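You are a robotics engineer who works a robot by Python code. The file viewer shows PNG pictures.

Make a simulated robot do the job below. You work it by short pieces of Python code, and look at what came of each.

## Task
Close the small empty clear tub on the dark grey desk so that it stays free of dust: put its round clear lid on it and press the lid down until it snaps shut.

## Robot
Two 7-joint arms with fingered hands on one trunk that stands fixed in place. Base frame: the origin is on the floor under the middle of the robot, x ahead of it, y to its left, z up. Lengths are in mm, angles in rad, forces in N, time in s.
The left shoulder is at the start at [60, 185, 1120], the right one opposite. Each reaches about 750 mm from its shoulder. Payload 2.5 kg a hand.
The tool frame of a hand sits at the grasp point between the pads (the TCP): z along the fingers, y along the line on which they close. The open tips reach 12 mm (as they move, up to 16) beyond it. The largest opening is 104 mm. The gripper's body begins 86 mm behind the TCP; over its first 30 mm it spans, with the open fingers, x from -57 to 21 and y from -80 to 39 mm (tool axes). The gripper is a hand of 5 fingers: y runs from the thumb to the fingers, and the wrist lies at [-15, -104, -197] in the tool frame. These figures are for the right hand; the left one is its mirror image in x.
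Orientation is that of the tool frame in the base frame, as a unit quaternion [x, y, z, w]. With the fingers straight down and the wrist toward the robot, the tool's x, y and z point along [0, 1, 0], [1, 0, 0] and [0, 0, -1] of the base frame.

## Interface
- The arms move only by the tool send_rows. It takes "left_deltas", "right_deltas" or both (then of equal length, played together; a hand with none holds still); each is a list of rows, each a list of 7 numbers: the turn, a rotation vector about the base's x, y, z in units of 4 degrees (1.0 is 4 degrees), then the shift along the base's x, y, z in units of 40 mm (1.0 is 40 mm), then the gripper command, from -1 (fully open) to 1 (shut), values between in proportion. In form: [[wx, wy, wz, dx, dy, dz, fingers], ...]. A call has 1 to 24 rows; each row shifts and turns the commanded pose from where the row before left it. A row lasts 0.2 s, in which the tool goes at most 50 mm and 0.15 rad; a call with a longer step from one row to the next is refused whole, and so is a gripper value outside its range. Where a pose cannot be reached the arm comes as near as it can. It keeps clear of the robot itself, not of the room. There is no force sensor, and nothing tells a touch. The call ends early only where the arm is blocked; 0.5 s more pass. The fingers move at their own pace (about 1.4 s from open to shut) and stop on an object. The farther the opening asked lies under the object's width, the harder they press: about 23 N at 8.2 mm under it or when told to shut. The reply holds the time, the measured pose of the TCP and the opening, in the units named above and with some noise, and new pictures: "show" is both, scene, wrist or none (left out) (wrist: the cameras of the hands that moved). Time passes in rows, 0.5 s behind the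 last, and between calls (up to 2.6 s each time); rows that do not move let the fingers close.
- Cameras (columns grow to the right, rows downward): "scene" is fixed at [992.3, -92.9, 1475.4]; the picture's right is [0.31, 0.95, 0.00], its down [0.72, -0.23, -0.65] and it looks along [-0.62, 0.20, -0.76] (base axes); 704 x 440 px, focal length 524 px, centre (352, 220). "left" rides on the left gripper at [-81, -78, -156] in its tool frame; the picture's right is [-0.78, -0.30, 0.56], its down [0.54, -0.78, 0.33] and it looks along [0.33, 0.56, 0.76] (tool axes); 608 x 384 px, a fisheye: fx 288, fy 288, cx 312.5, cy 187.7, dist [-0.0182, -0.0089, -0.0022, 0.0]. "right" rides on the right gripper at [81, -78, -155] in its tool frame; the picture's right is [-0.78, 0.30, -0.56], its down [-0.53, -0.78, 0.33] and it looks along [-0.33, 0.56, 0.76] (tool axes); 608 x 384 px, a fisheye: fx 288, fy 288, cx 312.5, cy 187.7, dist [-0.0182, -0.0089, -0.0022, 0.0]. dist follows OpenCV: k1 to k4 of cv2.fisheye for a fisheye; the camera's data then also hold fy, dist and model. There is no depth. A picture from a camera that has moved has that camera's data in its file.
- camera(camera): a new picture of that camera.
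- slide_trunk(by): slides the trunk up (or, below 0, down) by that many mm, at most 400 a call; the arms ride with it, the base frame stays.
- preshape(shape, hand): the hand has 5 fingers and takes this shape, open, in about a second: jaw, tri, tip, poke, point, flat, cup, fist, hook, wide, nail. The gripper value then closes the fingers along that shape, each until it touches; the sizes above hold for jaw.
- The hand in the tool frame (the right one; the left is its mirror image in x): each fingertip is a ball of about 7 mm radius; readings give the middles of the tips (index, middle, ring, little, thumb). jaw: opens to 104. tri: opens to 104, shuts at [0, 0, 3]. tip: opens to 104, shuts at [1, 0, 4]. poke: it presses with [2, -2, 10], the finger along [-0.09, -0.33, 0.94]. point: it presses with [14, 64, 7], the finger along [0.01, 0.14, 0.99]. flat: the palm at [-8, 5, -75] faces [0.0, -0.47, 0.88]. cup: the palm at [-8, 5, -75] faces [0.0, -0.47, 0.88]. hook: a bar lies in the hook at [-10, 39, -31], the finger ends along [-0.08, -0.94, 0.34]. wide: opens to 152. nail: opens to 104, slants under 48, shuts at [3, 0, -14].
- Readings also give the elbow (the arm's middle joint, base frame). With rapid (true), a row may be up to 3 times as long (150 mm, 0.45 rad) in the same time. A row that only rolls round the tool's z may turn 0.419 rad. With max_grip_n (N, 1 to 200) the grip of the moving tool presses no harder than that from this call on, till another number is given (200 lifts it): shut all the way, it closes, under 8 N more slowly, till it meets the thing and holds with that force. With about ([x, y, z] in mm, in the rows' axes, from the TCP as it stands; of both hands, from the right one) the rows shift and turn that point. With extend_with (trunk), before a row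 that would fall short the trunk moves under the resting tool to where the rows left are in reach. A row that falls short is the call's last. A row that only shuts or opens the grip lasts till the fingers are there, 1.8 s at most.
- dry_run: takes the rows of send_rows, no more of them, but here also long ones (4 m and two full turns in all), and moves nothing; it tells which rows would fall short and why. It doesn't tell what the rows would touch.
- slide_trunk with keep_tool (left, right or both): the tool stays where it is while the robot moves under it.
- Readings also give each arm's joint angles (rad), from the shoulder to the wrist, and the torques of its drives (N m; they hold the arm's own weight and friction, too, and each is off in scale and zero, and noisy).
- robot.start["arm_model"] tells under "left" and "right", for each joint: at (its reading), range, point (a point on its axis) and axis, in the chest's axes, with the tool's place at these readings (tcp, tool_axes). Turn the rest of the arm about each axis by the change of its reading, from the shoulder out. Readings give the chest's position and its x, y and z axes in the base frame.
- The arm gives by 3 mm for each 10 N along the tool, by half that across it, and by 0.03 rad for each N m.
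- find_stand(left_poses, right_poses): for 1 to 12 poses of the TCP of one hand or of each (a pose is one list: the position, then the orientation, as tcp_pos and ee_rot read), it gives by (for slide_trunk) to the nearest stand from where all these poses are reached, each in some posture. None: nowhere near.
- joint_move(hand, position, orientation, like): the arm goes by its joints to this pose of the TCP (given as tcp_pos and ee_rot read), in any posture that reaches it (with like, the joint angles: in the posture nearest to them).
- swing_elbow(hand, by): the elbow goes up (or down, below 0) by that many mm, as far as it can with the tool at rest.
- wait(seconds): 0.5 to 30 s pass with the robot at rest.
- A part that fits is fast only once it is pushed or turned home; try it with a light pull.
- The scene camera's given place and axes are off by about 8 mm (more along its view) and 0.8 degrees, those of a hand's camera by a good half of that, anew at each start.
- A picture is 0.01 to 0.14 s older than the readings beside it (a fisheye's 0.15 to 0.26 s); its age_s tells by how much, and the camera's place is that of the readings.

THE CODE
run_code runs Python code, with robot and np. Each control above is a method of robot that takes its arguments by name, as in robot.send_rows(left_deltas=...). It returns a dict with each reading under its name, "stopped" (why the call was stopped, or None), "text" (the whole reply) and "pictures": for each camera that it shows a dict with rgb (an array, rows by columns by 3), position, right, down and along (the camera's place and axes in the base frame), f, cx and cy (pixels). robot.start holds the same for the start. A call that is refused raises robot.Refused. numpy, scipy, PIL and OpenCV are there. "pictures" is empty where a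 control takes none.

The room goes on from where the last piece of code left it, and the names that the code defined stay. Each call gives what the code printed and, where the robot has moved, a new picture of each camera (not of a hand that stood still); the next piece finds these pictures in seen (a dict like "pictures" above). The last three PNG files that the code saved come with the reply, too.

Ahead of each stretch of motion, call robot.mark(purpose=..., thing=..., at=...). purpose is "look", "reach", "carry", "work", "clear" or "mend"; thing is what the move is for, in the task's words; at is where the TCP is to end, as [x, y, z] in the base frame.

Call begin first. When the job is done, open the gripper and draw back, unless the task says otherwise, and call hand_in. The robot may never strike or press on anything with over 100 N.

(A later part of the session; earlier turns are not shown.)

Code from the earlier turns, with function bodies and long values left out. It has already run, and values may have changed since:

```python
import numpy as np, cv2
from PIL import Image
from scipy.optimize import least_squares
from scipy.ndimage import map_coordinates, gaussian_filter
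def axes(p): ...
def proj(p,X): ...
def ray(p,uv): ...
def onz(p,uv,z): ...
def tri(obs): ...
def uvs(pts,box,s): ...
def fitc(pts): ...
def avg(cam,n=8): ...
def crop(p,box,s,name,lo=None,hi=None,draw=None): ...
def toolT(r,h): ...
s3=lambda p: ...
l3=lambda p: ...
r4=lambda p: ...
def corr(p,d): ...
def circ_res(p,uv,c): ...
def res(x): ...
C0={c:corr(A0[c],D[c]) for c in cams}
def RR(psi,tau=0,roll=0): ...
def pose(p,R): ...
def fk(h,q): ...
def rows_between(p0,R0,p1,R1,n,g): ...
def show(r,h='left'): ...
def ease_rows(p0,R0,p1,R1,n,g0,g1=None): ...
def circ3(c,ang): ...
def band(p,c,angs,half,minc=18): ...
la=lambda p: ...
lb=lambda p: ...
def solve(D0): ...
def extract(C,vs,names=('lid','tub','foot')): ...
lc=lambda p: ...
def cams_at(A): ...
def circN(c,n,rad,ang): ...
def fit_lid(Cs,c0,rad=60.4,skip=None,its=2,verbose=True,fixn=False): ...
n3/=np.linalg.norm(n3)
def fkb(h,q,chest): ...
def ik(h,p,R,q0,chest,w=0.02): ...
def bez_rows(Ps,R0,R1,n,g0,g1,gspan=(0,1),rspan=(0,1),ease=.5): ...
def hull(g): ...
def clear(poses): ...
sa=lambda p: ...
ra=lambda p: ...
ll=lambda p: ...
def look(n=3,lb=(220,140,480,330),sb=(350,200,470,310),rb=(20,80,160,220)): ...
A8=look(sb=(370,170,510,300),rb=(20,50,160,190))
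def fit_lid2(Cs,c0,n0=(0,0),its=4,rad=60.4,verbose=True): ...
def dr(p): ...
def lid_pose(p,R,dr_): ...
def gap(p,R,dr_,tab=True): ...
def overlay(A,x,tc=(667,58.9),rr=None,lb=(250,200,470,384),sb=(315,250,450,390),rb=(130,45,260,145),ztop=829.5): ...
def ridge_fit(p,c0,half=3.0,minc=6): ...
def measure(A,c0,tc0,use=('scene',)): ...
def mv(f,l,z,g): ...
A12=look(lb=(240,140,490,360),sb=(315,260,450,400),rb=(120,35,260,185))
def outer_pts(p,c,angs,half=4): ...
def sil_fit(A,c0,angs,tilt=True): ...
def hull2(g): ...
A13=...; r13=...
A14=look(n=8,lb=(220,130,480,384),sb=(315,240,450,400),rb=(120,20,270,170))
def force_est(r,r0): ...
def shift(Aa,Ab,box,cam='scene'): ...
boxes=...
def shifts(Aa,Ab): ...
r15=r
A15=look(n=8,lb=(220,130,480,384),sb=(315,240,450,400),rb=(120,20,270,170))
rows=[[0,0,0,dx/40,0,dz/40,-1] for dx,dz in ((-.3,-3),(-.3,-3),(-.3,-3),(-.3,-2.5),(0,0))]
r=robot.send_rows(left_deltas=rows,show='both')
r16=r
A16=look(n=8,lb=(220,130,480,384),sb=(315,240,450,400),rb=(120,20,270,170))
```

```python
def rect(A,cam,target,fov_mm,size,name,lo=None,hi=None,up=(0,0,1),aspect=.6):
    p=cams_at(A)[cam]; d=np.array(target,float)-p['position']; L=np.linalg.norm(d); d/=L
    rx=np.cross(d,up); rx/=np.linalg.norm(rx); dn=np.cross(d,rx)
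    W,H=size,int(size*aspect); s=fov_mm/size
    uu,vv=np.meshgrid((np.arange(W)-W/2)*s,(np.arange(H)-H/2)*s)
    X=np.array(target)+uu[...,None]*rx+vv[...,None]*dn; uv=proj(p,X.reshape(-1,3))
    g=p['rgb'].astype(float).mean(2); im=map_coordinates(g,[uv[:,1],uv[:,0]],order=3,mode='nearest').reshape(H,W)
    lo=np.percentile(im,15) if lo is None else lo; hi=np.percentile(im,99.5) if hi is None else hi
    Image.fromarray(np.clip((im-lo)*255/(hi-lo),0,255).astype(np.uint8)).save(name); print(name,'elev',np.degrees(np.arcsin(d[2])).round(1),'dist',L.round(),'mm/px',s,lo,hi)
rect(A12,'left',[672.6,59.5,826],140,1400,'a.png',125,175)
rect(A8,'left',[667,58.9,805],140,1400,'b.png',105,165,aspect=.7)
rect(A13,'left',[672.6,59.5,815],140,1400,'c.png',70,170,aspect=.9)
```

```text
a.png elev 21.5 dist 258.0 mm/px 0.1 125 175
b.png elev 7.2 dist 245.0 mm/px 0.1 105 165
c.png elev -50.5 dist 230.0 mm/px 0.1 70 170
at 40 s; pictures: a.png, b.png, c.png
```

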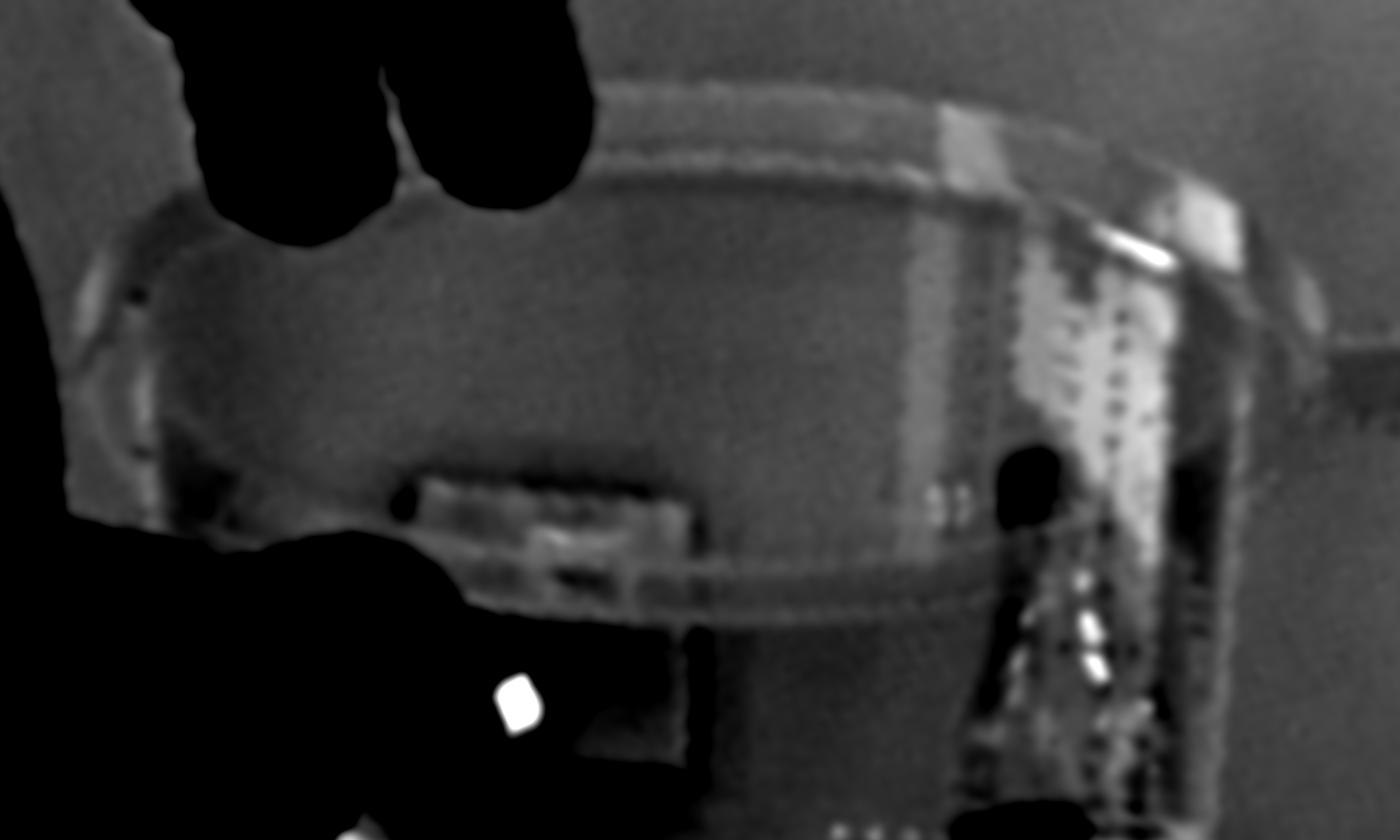

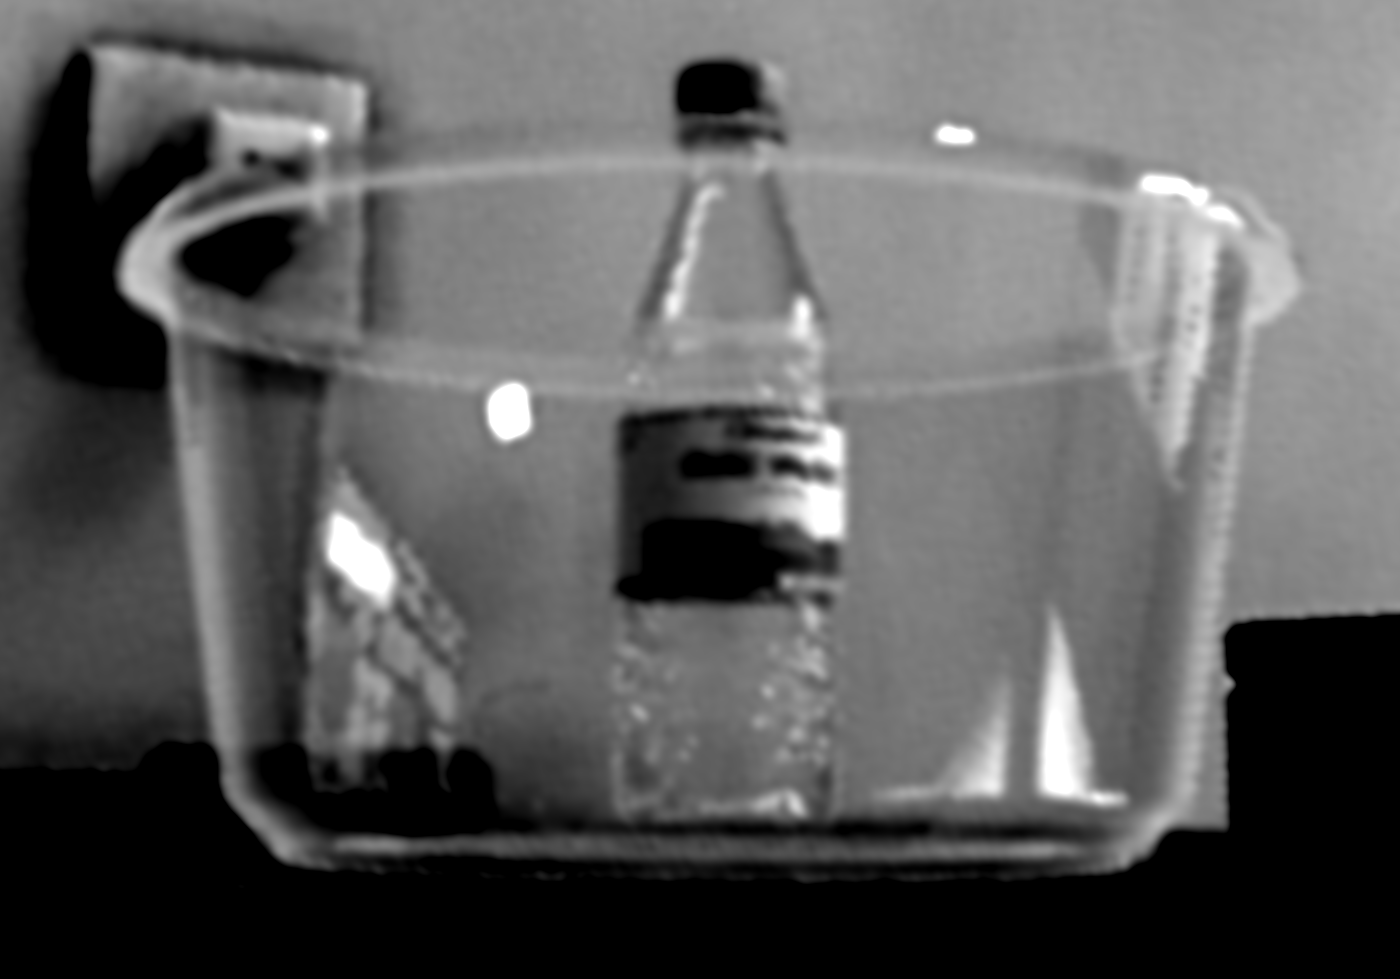

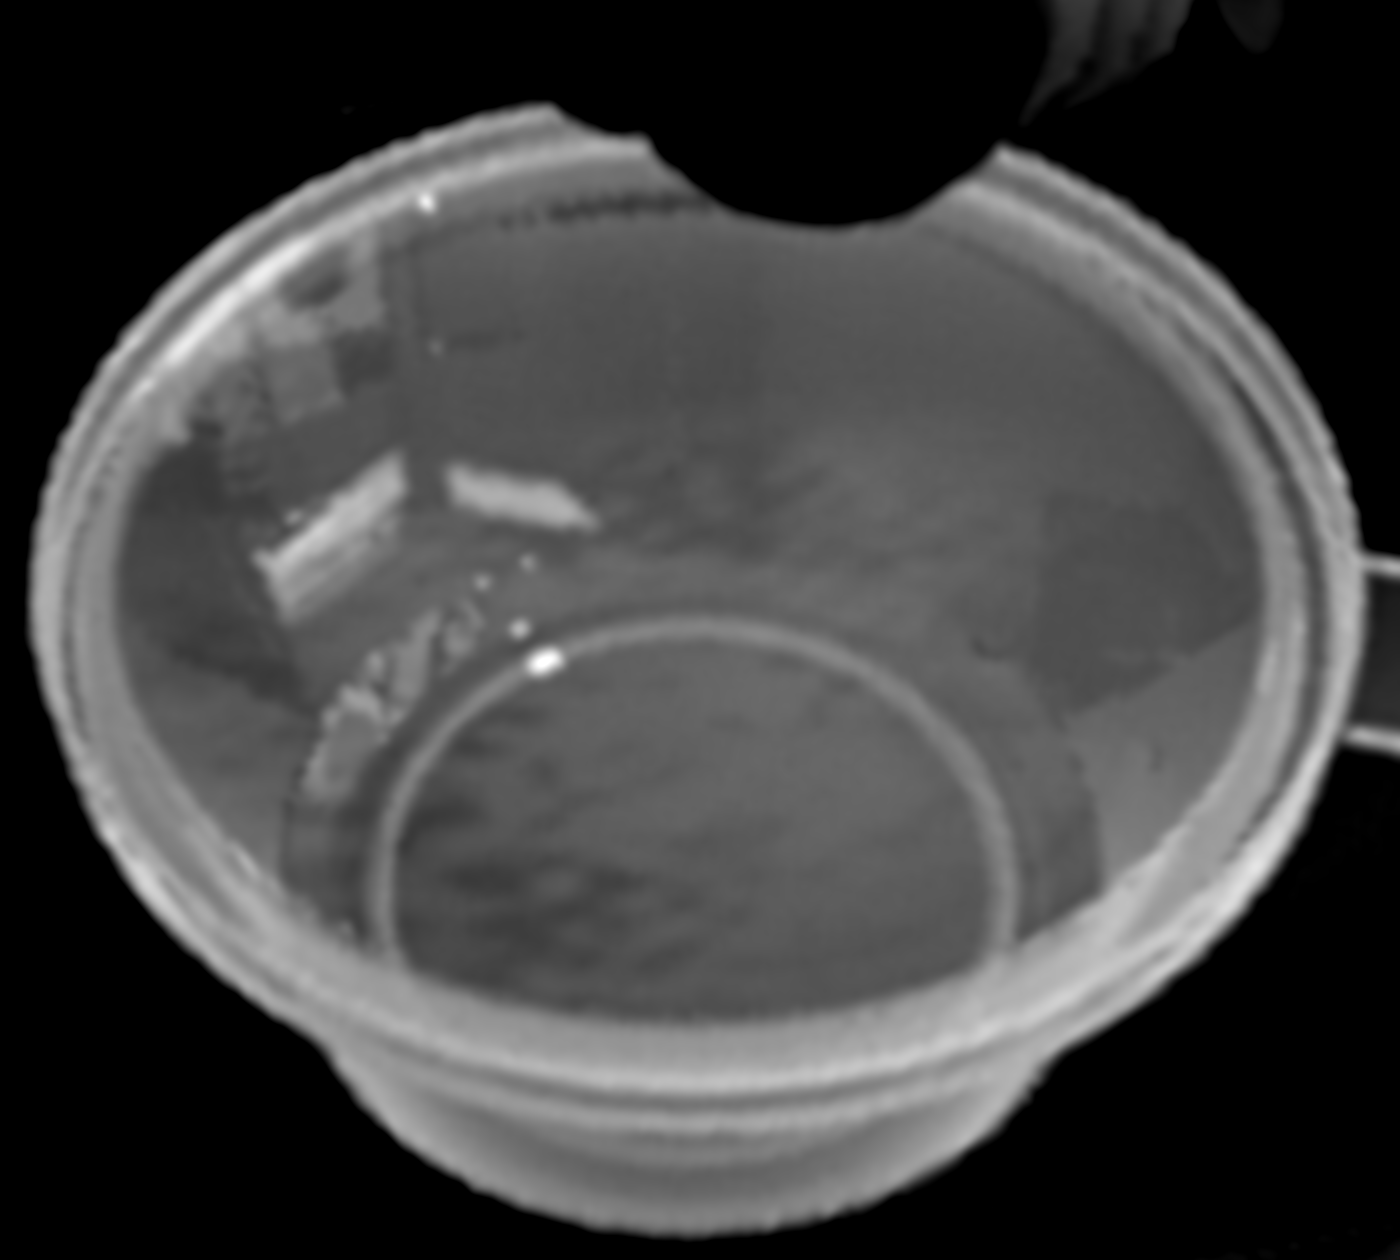

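```python
def unroll(A,c,z=830.0,r0=48,r1=70,cam='left'):
    p=cams_at(A)[cam]; g=p['rgb'].astype(float).mean(2)
    aa,rr=np.meshgrid(np.radians(np.arange(-180,180,.3)),np.arange(r1,r0,-.1))
    X=np.stack([c[0]+rr*np.cos(aa),c[1]+rr*np.sin(aa),np.full_like(aa,z)],-1); uv=proj(p,X.reshape(-1,3))
    return map_coordinates(g,[uv[:,1],uv[:,0]],order=3,mode='nearest').reshape(aa.shape)
ims=[]
for A in (A13,A14,A15,A16):
    p=cams_at(A)['left']
    o=outer_pts(p,np.array([672.6,59.5,831,62.5]),np.r_[np.arange(-110,-90,3),np.arange(-55,15,3),np.arange(110,150,3)],half=8)
    Q=onz(p,o[:,1:],830); s=least_squares(lambda y:np.hypot(Q[:,0]-y[0],Q[:,1]-y[1])-y[2],[672,59,63],loss='cauchy',f_scale=.5); print(s.x.round(2),ridge_fit(p,[672.6,59.5,772.9,35.4],half=5))
    ims.append(unroll(A,s.x))
im=np.vstack(ims); Image.fromarray(np.clip((im-70)*255/100,0,255).astype(np.uint8)).save('u.png')
rect(A14,'left',[672.6,59.5,815],140,1200,'a.png',70,170,aspect=.9)
rect(A16,'left',[672.6,59.5,815],140,1200,'b.png',70,170,aspect=.9)
```

```text
[675.29  61.03  63.43] (array([672.03,  59.96]), 49)
[672.91  64.63  65.78] (array([671.23,  60.74]), 45)
[673.21  64.67  66.22] (array([671.38,  61.  ]), 46)
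[674.46  62.93  66.27] (array([672.15,  59.12]), 45)
a.png elev -43.9 dist 206.0 mm/px 0.11666666666666667 70 170
b.png elev -43.0 dist 205.0 mm/px 0.11666666666666667 70 170
at 40 s; pictures: u.png, a.png, b.png
```

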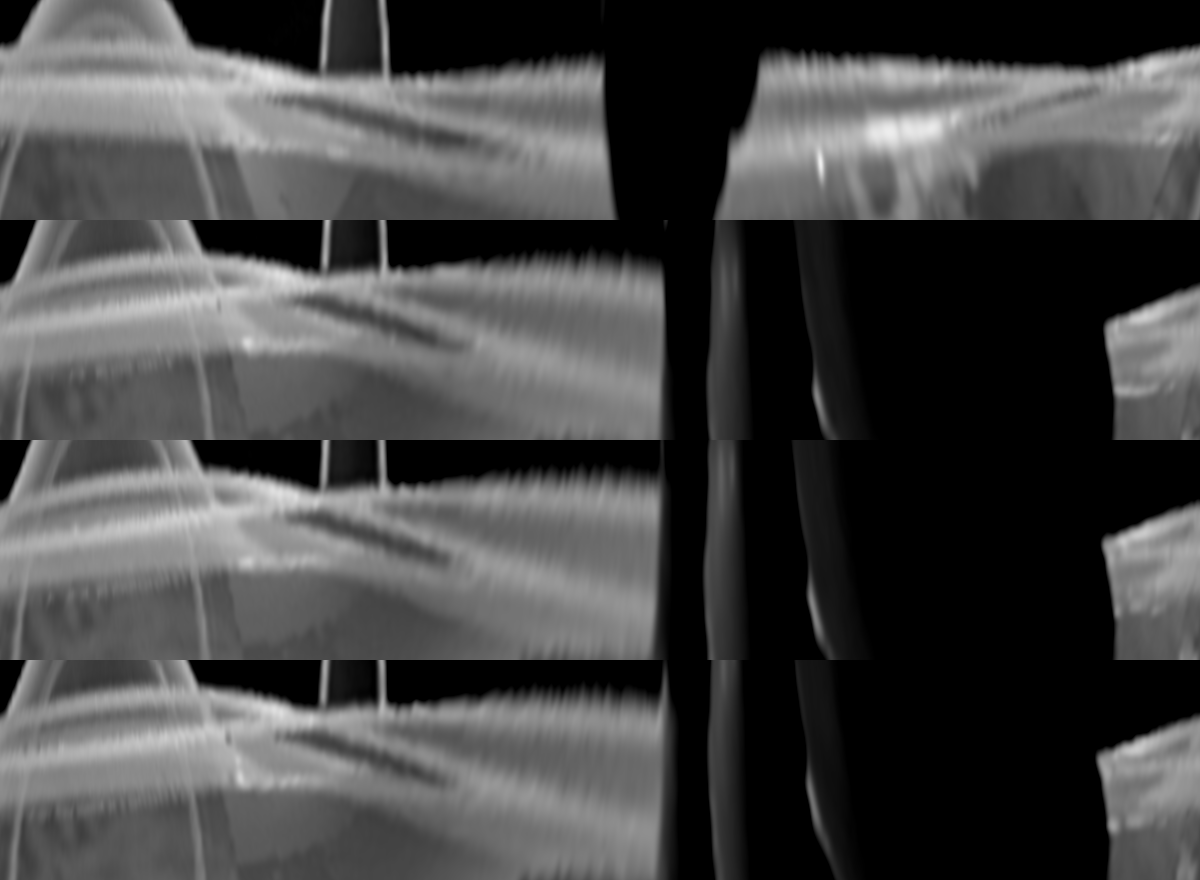

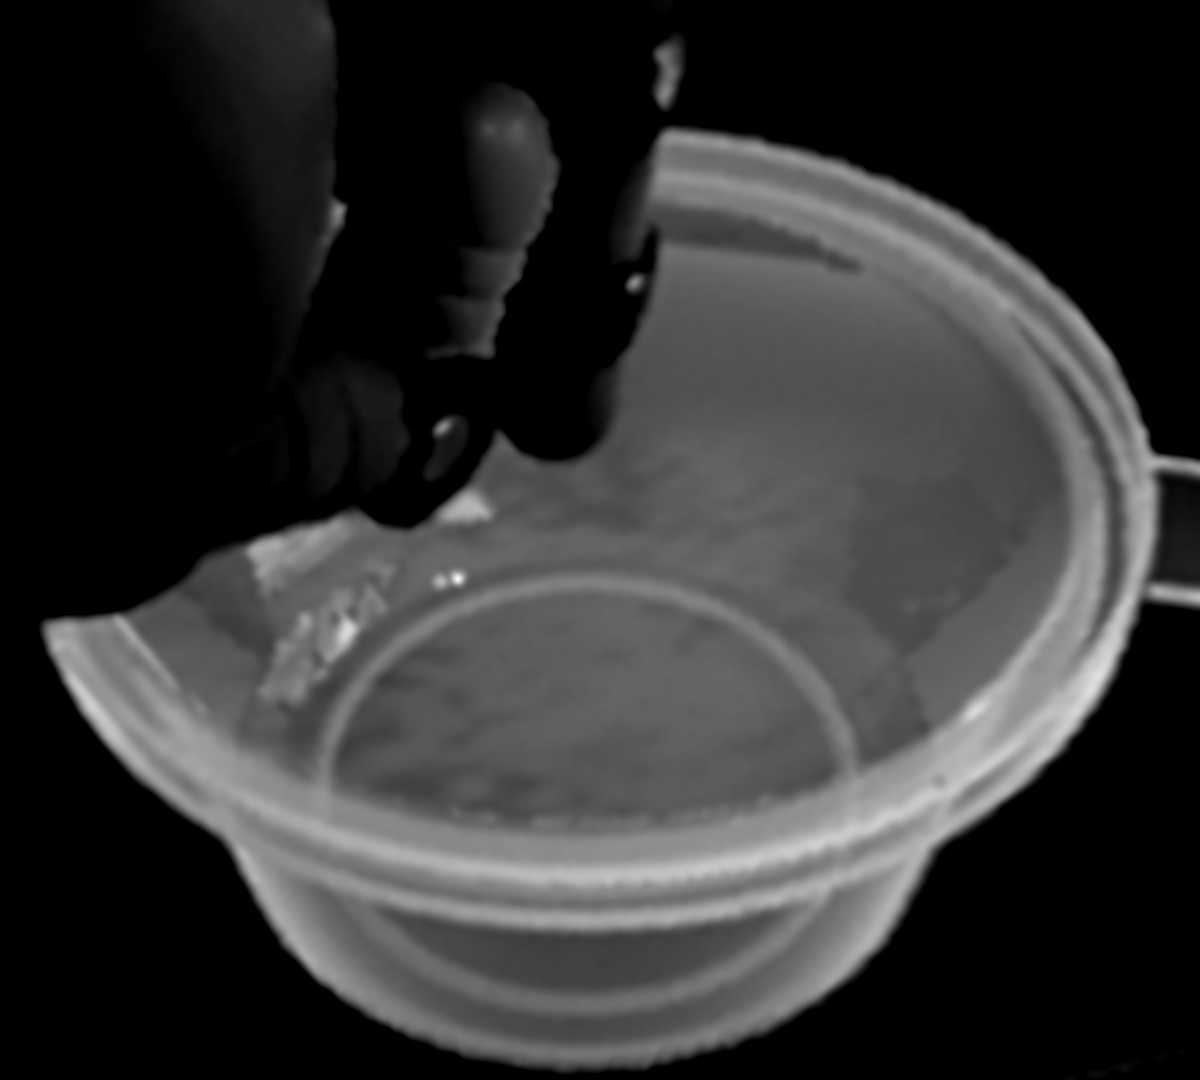

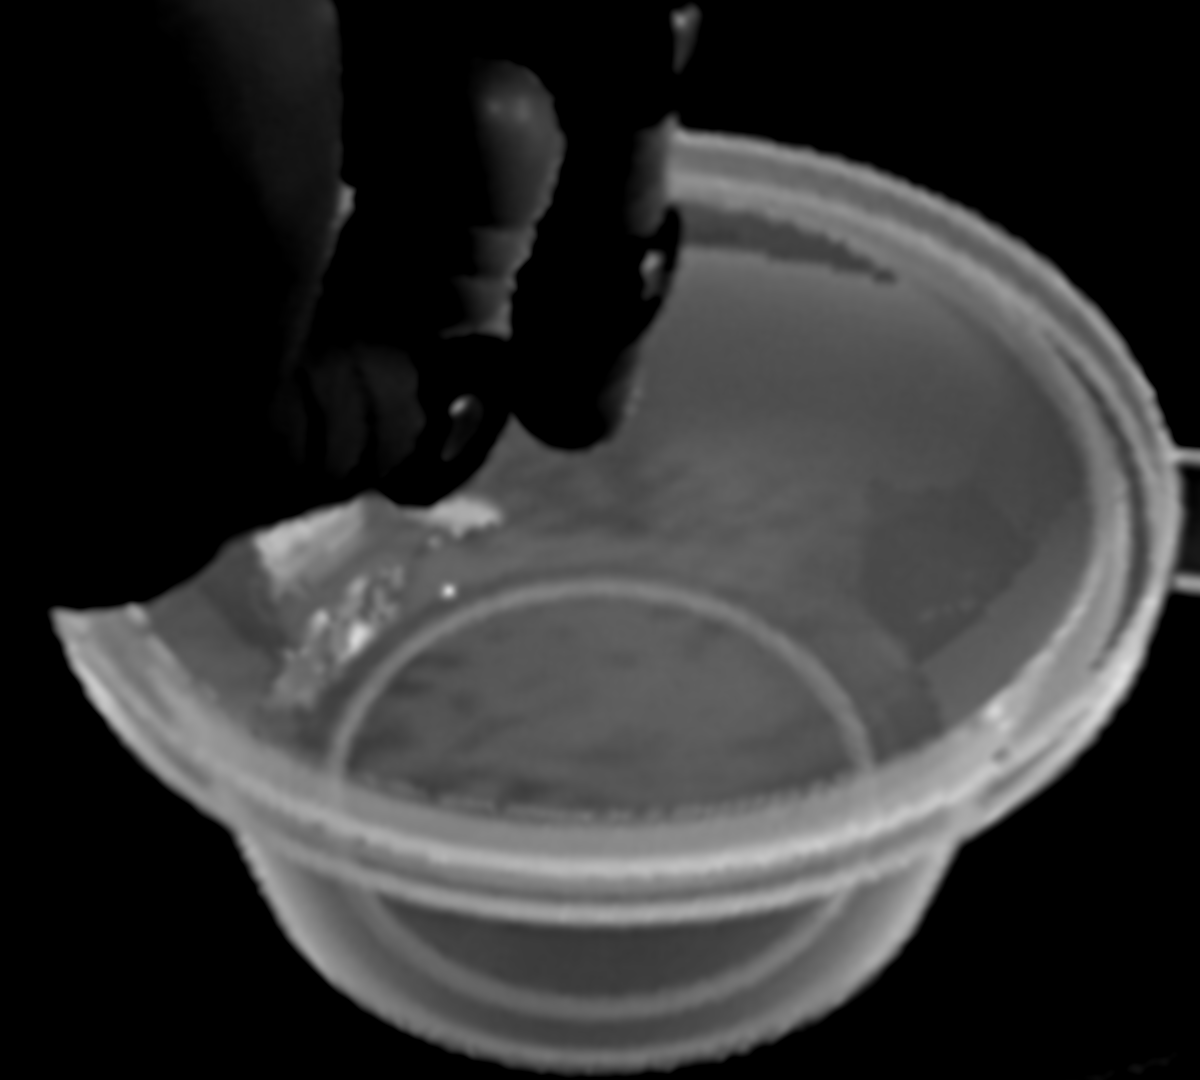

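```python
robot.mark(purpose='reach',thing='round clear lid',at=[673.7,55.4,823])
pc=np.array([667.3,61.1,809.7]); Rw=RR(-5,4); ph2=np.array([673.7,55.4,866.])
rows=[[0,0,0,0,0,dz/40,-1] for dz in (8,13,13)]+ease_rows(pc+[0,0,34],RR(0.1,19.85,-.2),ph2,Rw,4,-1)
print(robot.dry_run(left_deltas=rows)['text'])
r=robot.send_rows(left_deltas=rows); show(r)
r=robot.preshape(shape='wide',hand='left'); show(r); r17=r
A17=look(n=6,lb=(220,130,480,384),sb=(315,240,450,400),rb=(120,20,270,170))
shifts(A13,A17)
```

```text
every row is in reach
left fingertips at the last pose, as now bent (base frame): [[671.0, 53.0, 865.0], [668.0, 65.0, 913.0], [664.0, 81.0, 921.0], [664.0, 94.0, 928.0], [667.0, 50.0, 907.0]]
t 42.9 stopped None tcp [672.6  54.2 866.8] psi/tau/roll [-4.86  3.49 -0.1 ] w 0.0
 tips [[-3.1, -0.5, 2.5], [9.1, -3.2, -47.1], [25.1, -6.5, -55.0], [38.3, -7.6, -62.3], [-6.5, -4.4, -41.7]]
 tips base [[672.0, 51.1, 864.3], [667.3, 63.9, 913.6], [664.9, 80.1, 921.3], [664.5, 93.4, 928.5], [665.1, 48.4, 908.2]]
 q [1.365, 0.007, -0.667, 0.731, 0.463, -1.269, 0.358] tq [16.88, 0.66, 2.56, 4.37, -0.27, 0.48, -0.01] chest [5.7, -0.9, 1021.5]
t 43.8 stopped None tcp [672.6  54.3 866.5] psi/tau/roll [-4.86  3.49 -0.1 ] w 144.9
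 tips [[-3.4, 79.4, -13.1], [11.0, 81.1, -11.4], [27.5, 79.5, -14.4], [45.7, 68.8, -29.1], [0.2, -78.7, -11.4]]
 tips base [[750.5, 44.3, 884.4], [753.5, 58.5, 882.8], [753.1, 75.1, 885.7], [743.1, 94.2, 899.7], [593.7, 61.2, 873.1]]
 q [1.365, 0.007, -0.667, 0.731, 0.463, -1.269, 0.358] tq [17.19, 0.11, 2.99, 4.18, -0.32, 0.62, 0.01] chest [5.7, -0.9, 1021.5]
{'tab': [2.02, -1.3], 'foot': [-0.74, -3.51], 'base': [4.92, -0.72], 'lidR': [-10.74, 0.8], 'card': [0.06, -0.04]}
at 44 s; pictures: scene, left, l.png, s.png, r.png
```

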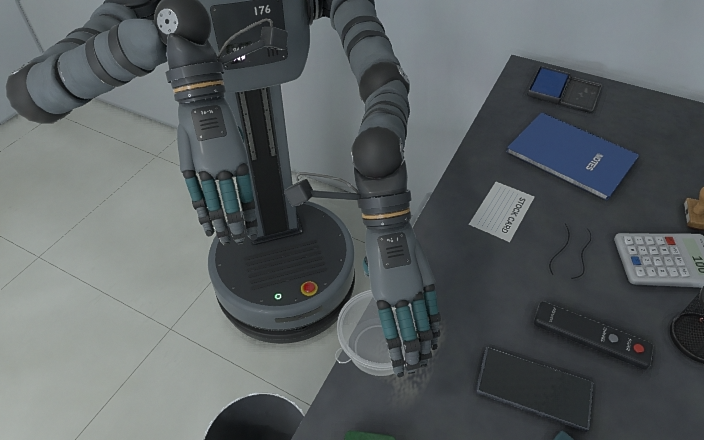

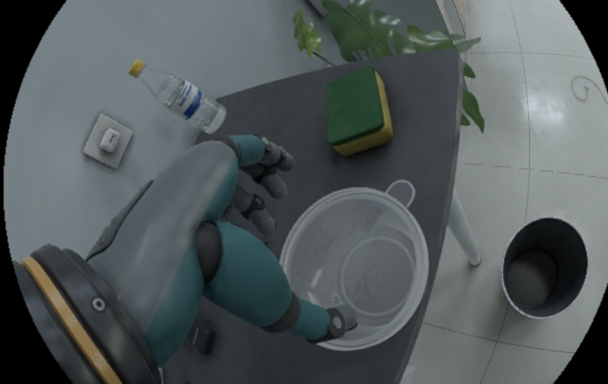

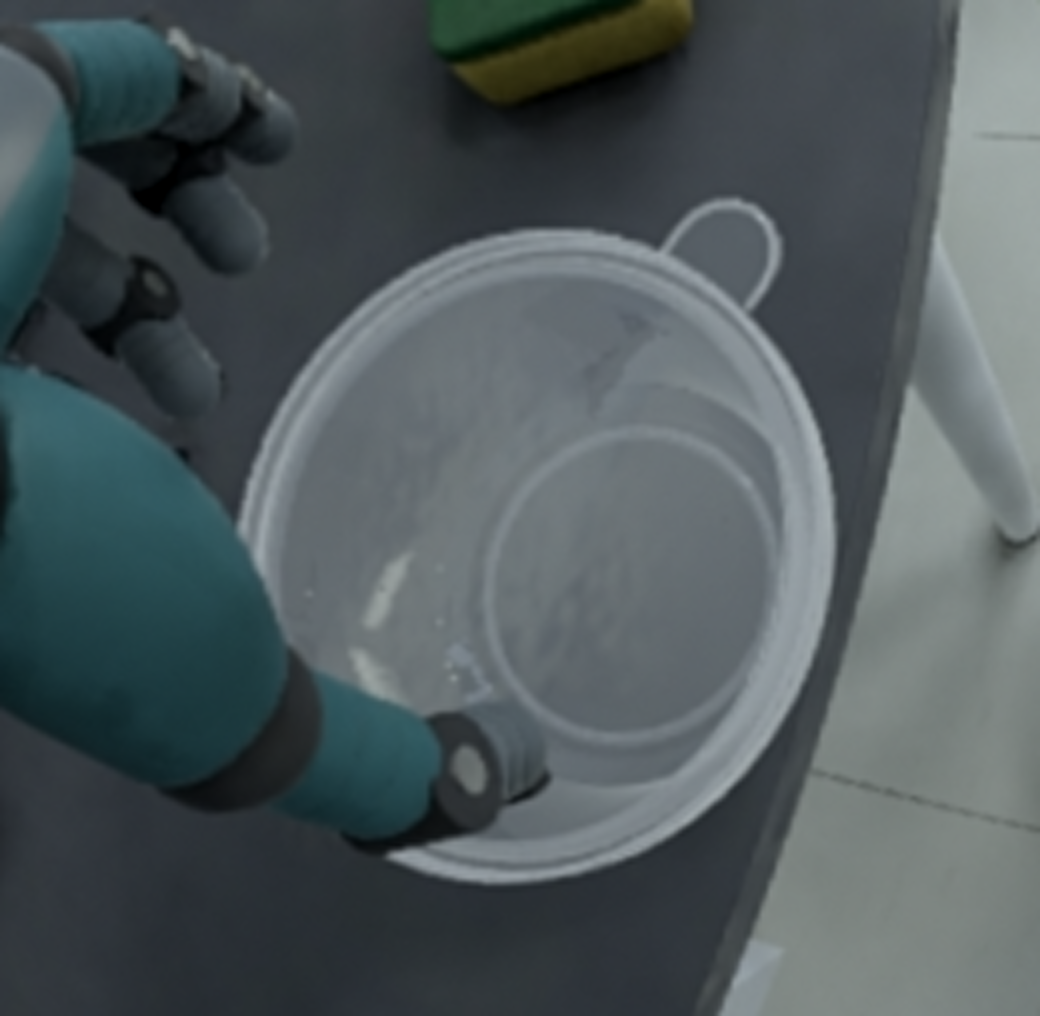

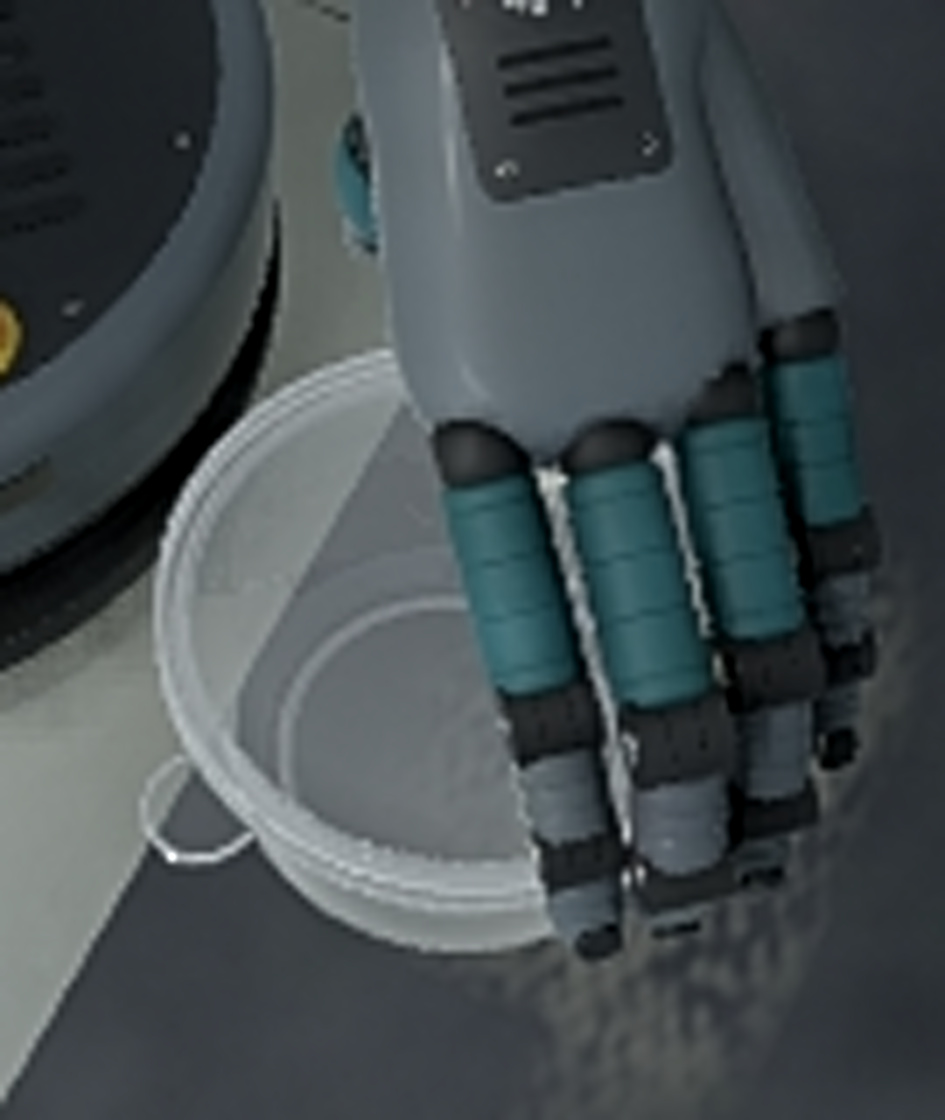

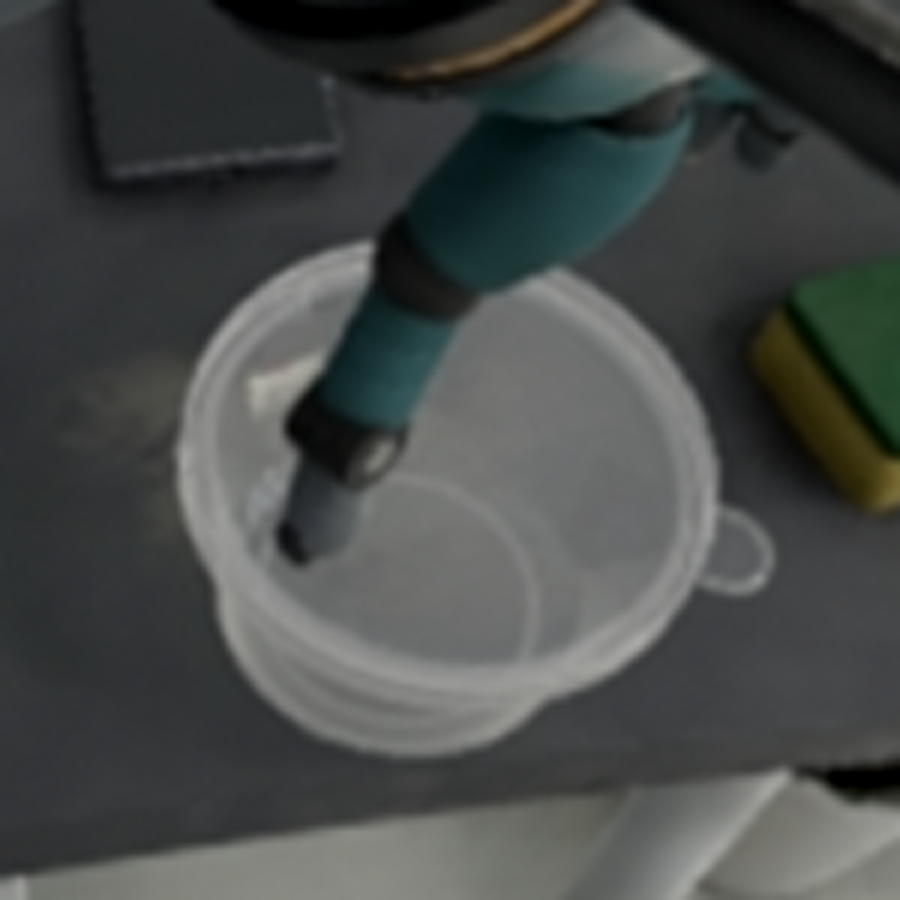

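```python
A17=look(n=6,lb=(220,130,480,384),sb=(315,240,450,400),rb=(120,20,270,170))
Cs=cams_at(A17)
print(onz(Cs['scene'],uvs([(195,810)],(315,240),7),827)-onz(Cs['scene'],uvs([(231,862)],(315,240),7),827))
for k in ('scene','right','left'): print(k,ridge_fit(Cs[k],[658.5,55.5,772.9,35.4],half=4))
f17=ridge_fit(Cs['scene'],[658.5,55.5,772.9,35.4],half=4)[0]
print('from desk edge',f17@n3[:2]-460,'from start',f17-[667.1,58.6])
overlay(A17,np.r_[f17,830.3,0,0],f17,lb=(260,160,450,370),sb=(325,275,445,390),rb=(140,45,260,155))
```

```text
[[-12.32576589  -3.30601051   0.        ]]
scene (array([661.01,  55.65]), 45)
right (array([661.33,  56.9 ]), 17)
left (array([660.78,  57.07]), 48)
from desk edge 46.149188073243636 from start [-6.09 -2.95]
at 44 s; pictures: l.png, s.png, r.png
```

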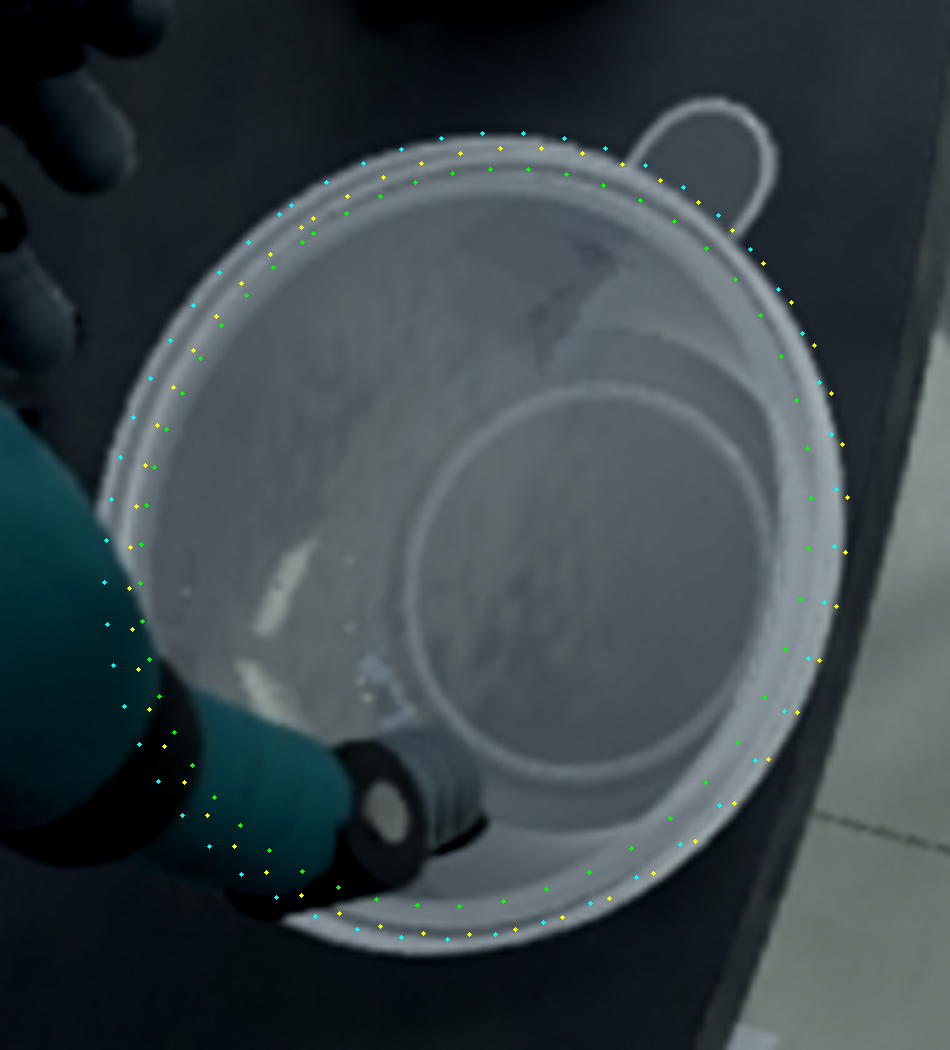

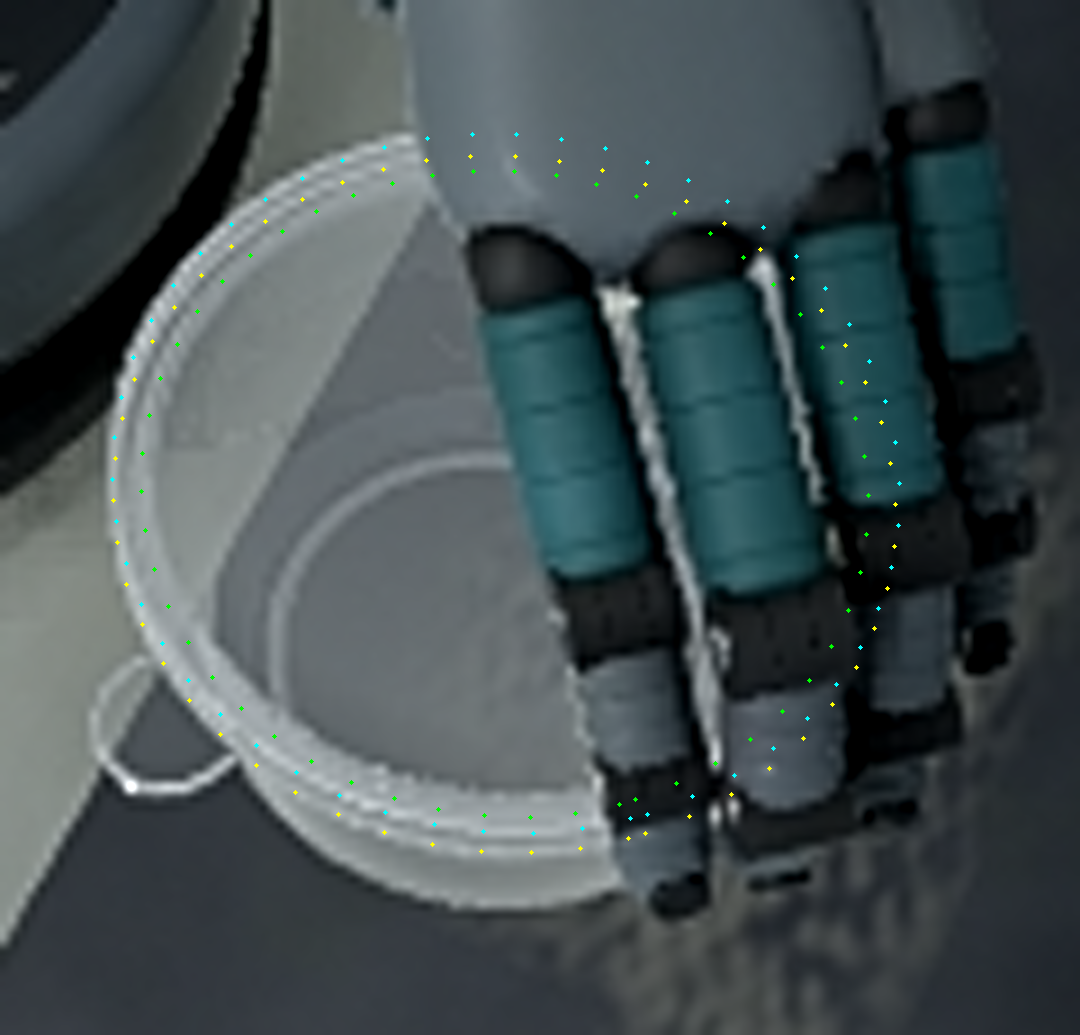

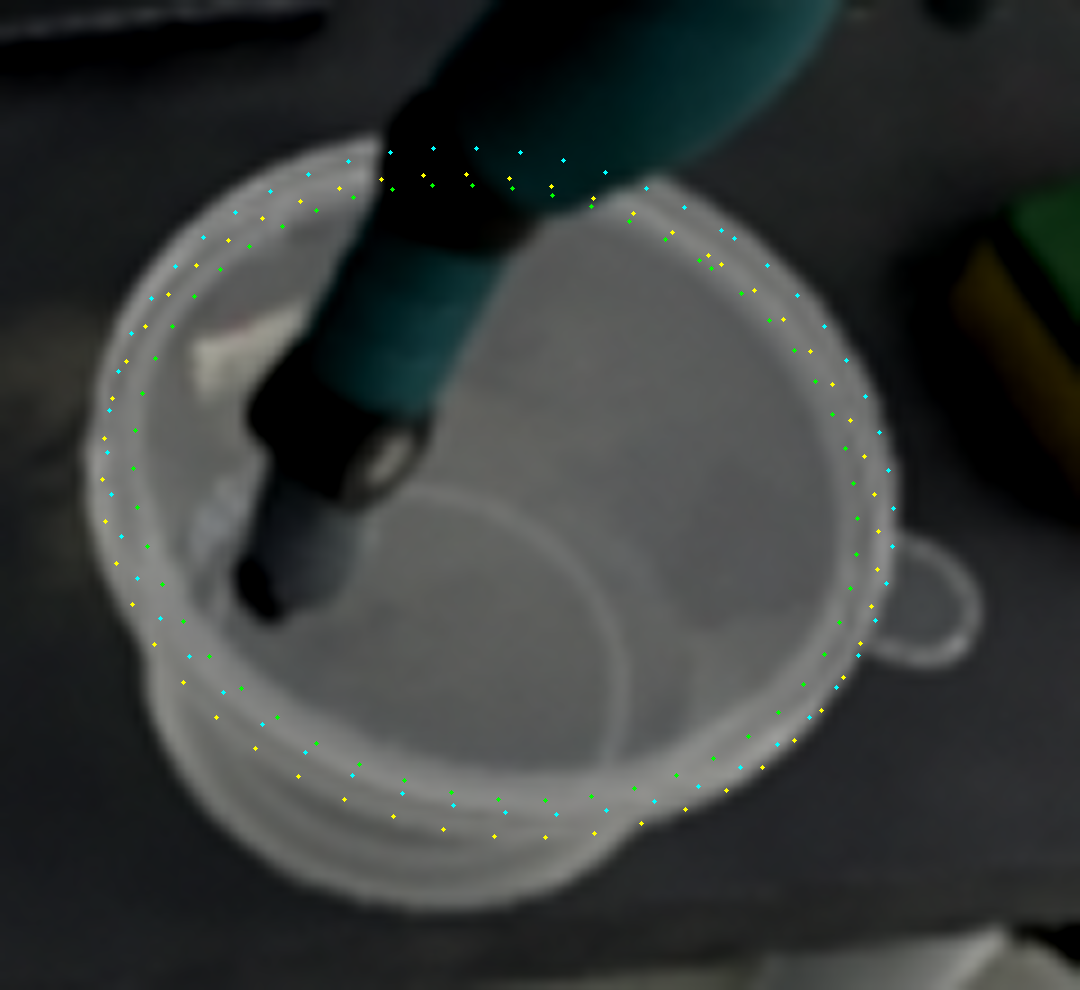

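```python
robot.mark(purpose='reach',thing='round clear lid',at=[662.1,52.1,822])
t,R=toolT(r17,'left'); pt=np.array([662.1,52.1,822.])
rows,_=bez_rows([t,[662.5,52.2,860],[662.1,52.1,845],pt],R,Rw,5,-1,-0.85,gspan=(.4,1))
rows+=[[0,0,0,0,0,0,-0.42]]*2
r=robot.send_rows(left_deltas=rows,max_grip_n=4,show='both'); show(r); r18=r
B18={k:r['pictures'][k] for k in r['pictures']}; B18['right']=robot.camera(camera='right')['pictures']['right']
robot.mark(purpose='work',thing='round clear lid',at=[662.1,52.1,828])
r=robot.send_rows(left_deltas=[[0,0,0,0,0,3/40,-0.42]]*2,show='both'); show(r); r19=r
A19=look(n=3,lb=(220,130,480,384),sb=(315,240,450,400),rb=(120,20,270,170))
boxes={'tab':(333,350,346,366),'foot':(352,336,368,358),'base':(358,370,386,380),'lidL':(334,305,348,335),'card':(468,215,500,244)}
shifts(B18,A19); shifts(A17,A19)
```

```text
t 46.7 stopped None tcp [662.8  52.1 824.2] psi/tau/roll [-5.04  4.29  0.27] w 120.6
 tips [[-6.4, 66.4, -1.3], [11.5, 67.1, -0.5], [28.1, 63.1, -0.9], [42.8, 55.6, -19.3], [-1.4, -68.8, -3.5]]
 tips base [[728.1, 39.9, 830.4], [730.4, 57.7, 829.8], [727.9, 74.6, 829.9], [720.3, 89.9, 847.8], [594.1, 56.7, 822.5]]
 q [1.225, 0.049, -0.691, 0.88, 0.414, -1.246, 0.417] tq [15.6, 0.09, 3.0, 3.59, -0.18, 0.39, -0.01] chest [5.4, -0.9, 1021.5]
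t 47.5 stopped None tcp [662.5  53.1 828. ] psi/tau/roll [-5.04  4.21  0.19] w 121.8
 tips [[-6.4, 66.4, -1.3], [11.5, 67.1, -0.5], [26.7, 62.8, -2.5], [43.2, 56.6, -18.3], [0.1, -68.7, -3.3]]
 tips base [[727.8, 40.9, 834.2], [730.1, 58.7, 833.5], [727.0, 74.2, 835.2], [721.2, 91.2, 850.5], [594.0, 59.2, 826.2]]
 q [1.232, 0.051, -0.688, 0.881, 0.417, -1.258, 0.414] tq [16.42, 0.39, 3.63, 4.32, -0.26, 0.57, 0.04] chest [5.6, -0.9, 1021.5]
{'tab': [0.81, -1.29], 'foot': [1.87, -0.72], 'base': [1.28, -1.77], 'lidL': [1.03, -1.14], 'card': [0.02, 0.01]}
{'tab': [0.81, -1.32], 'foot': [1.28, -1.43], 'base': [-0.64, -2.77], 'lidL': [0.7, -1.45], 'card': [-0.04, 0.06]}
at 48 s; pictures: scene, left, l.png, s.png, r.png
```

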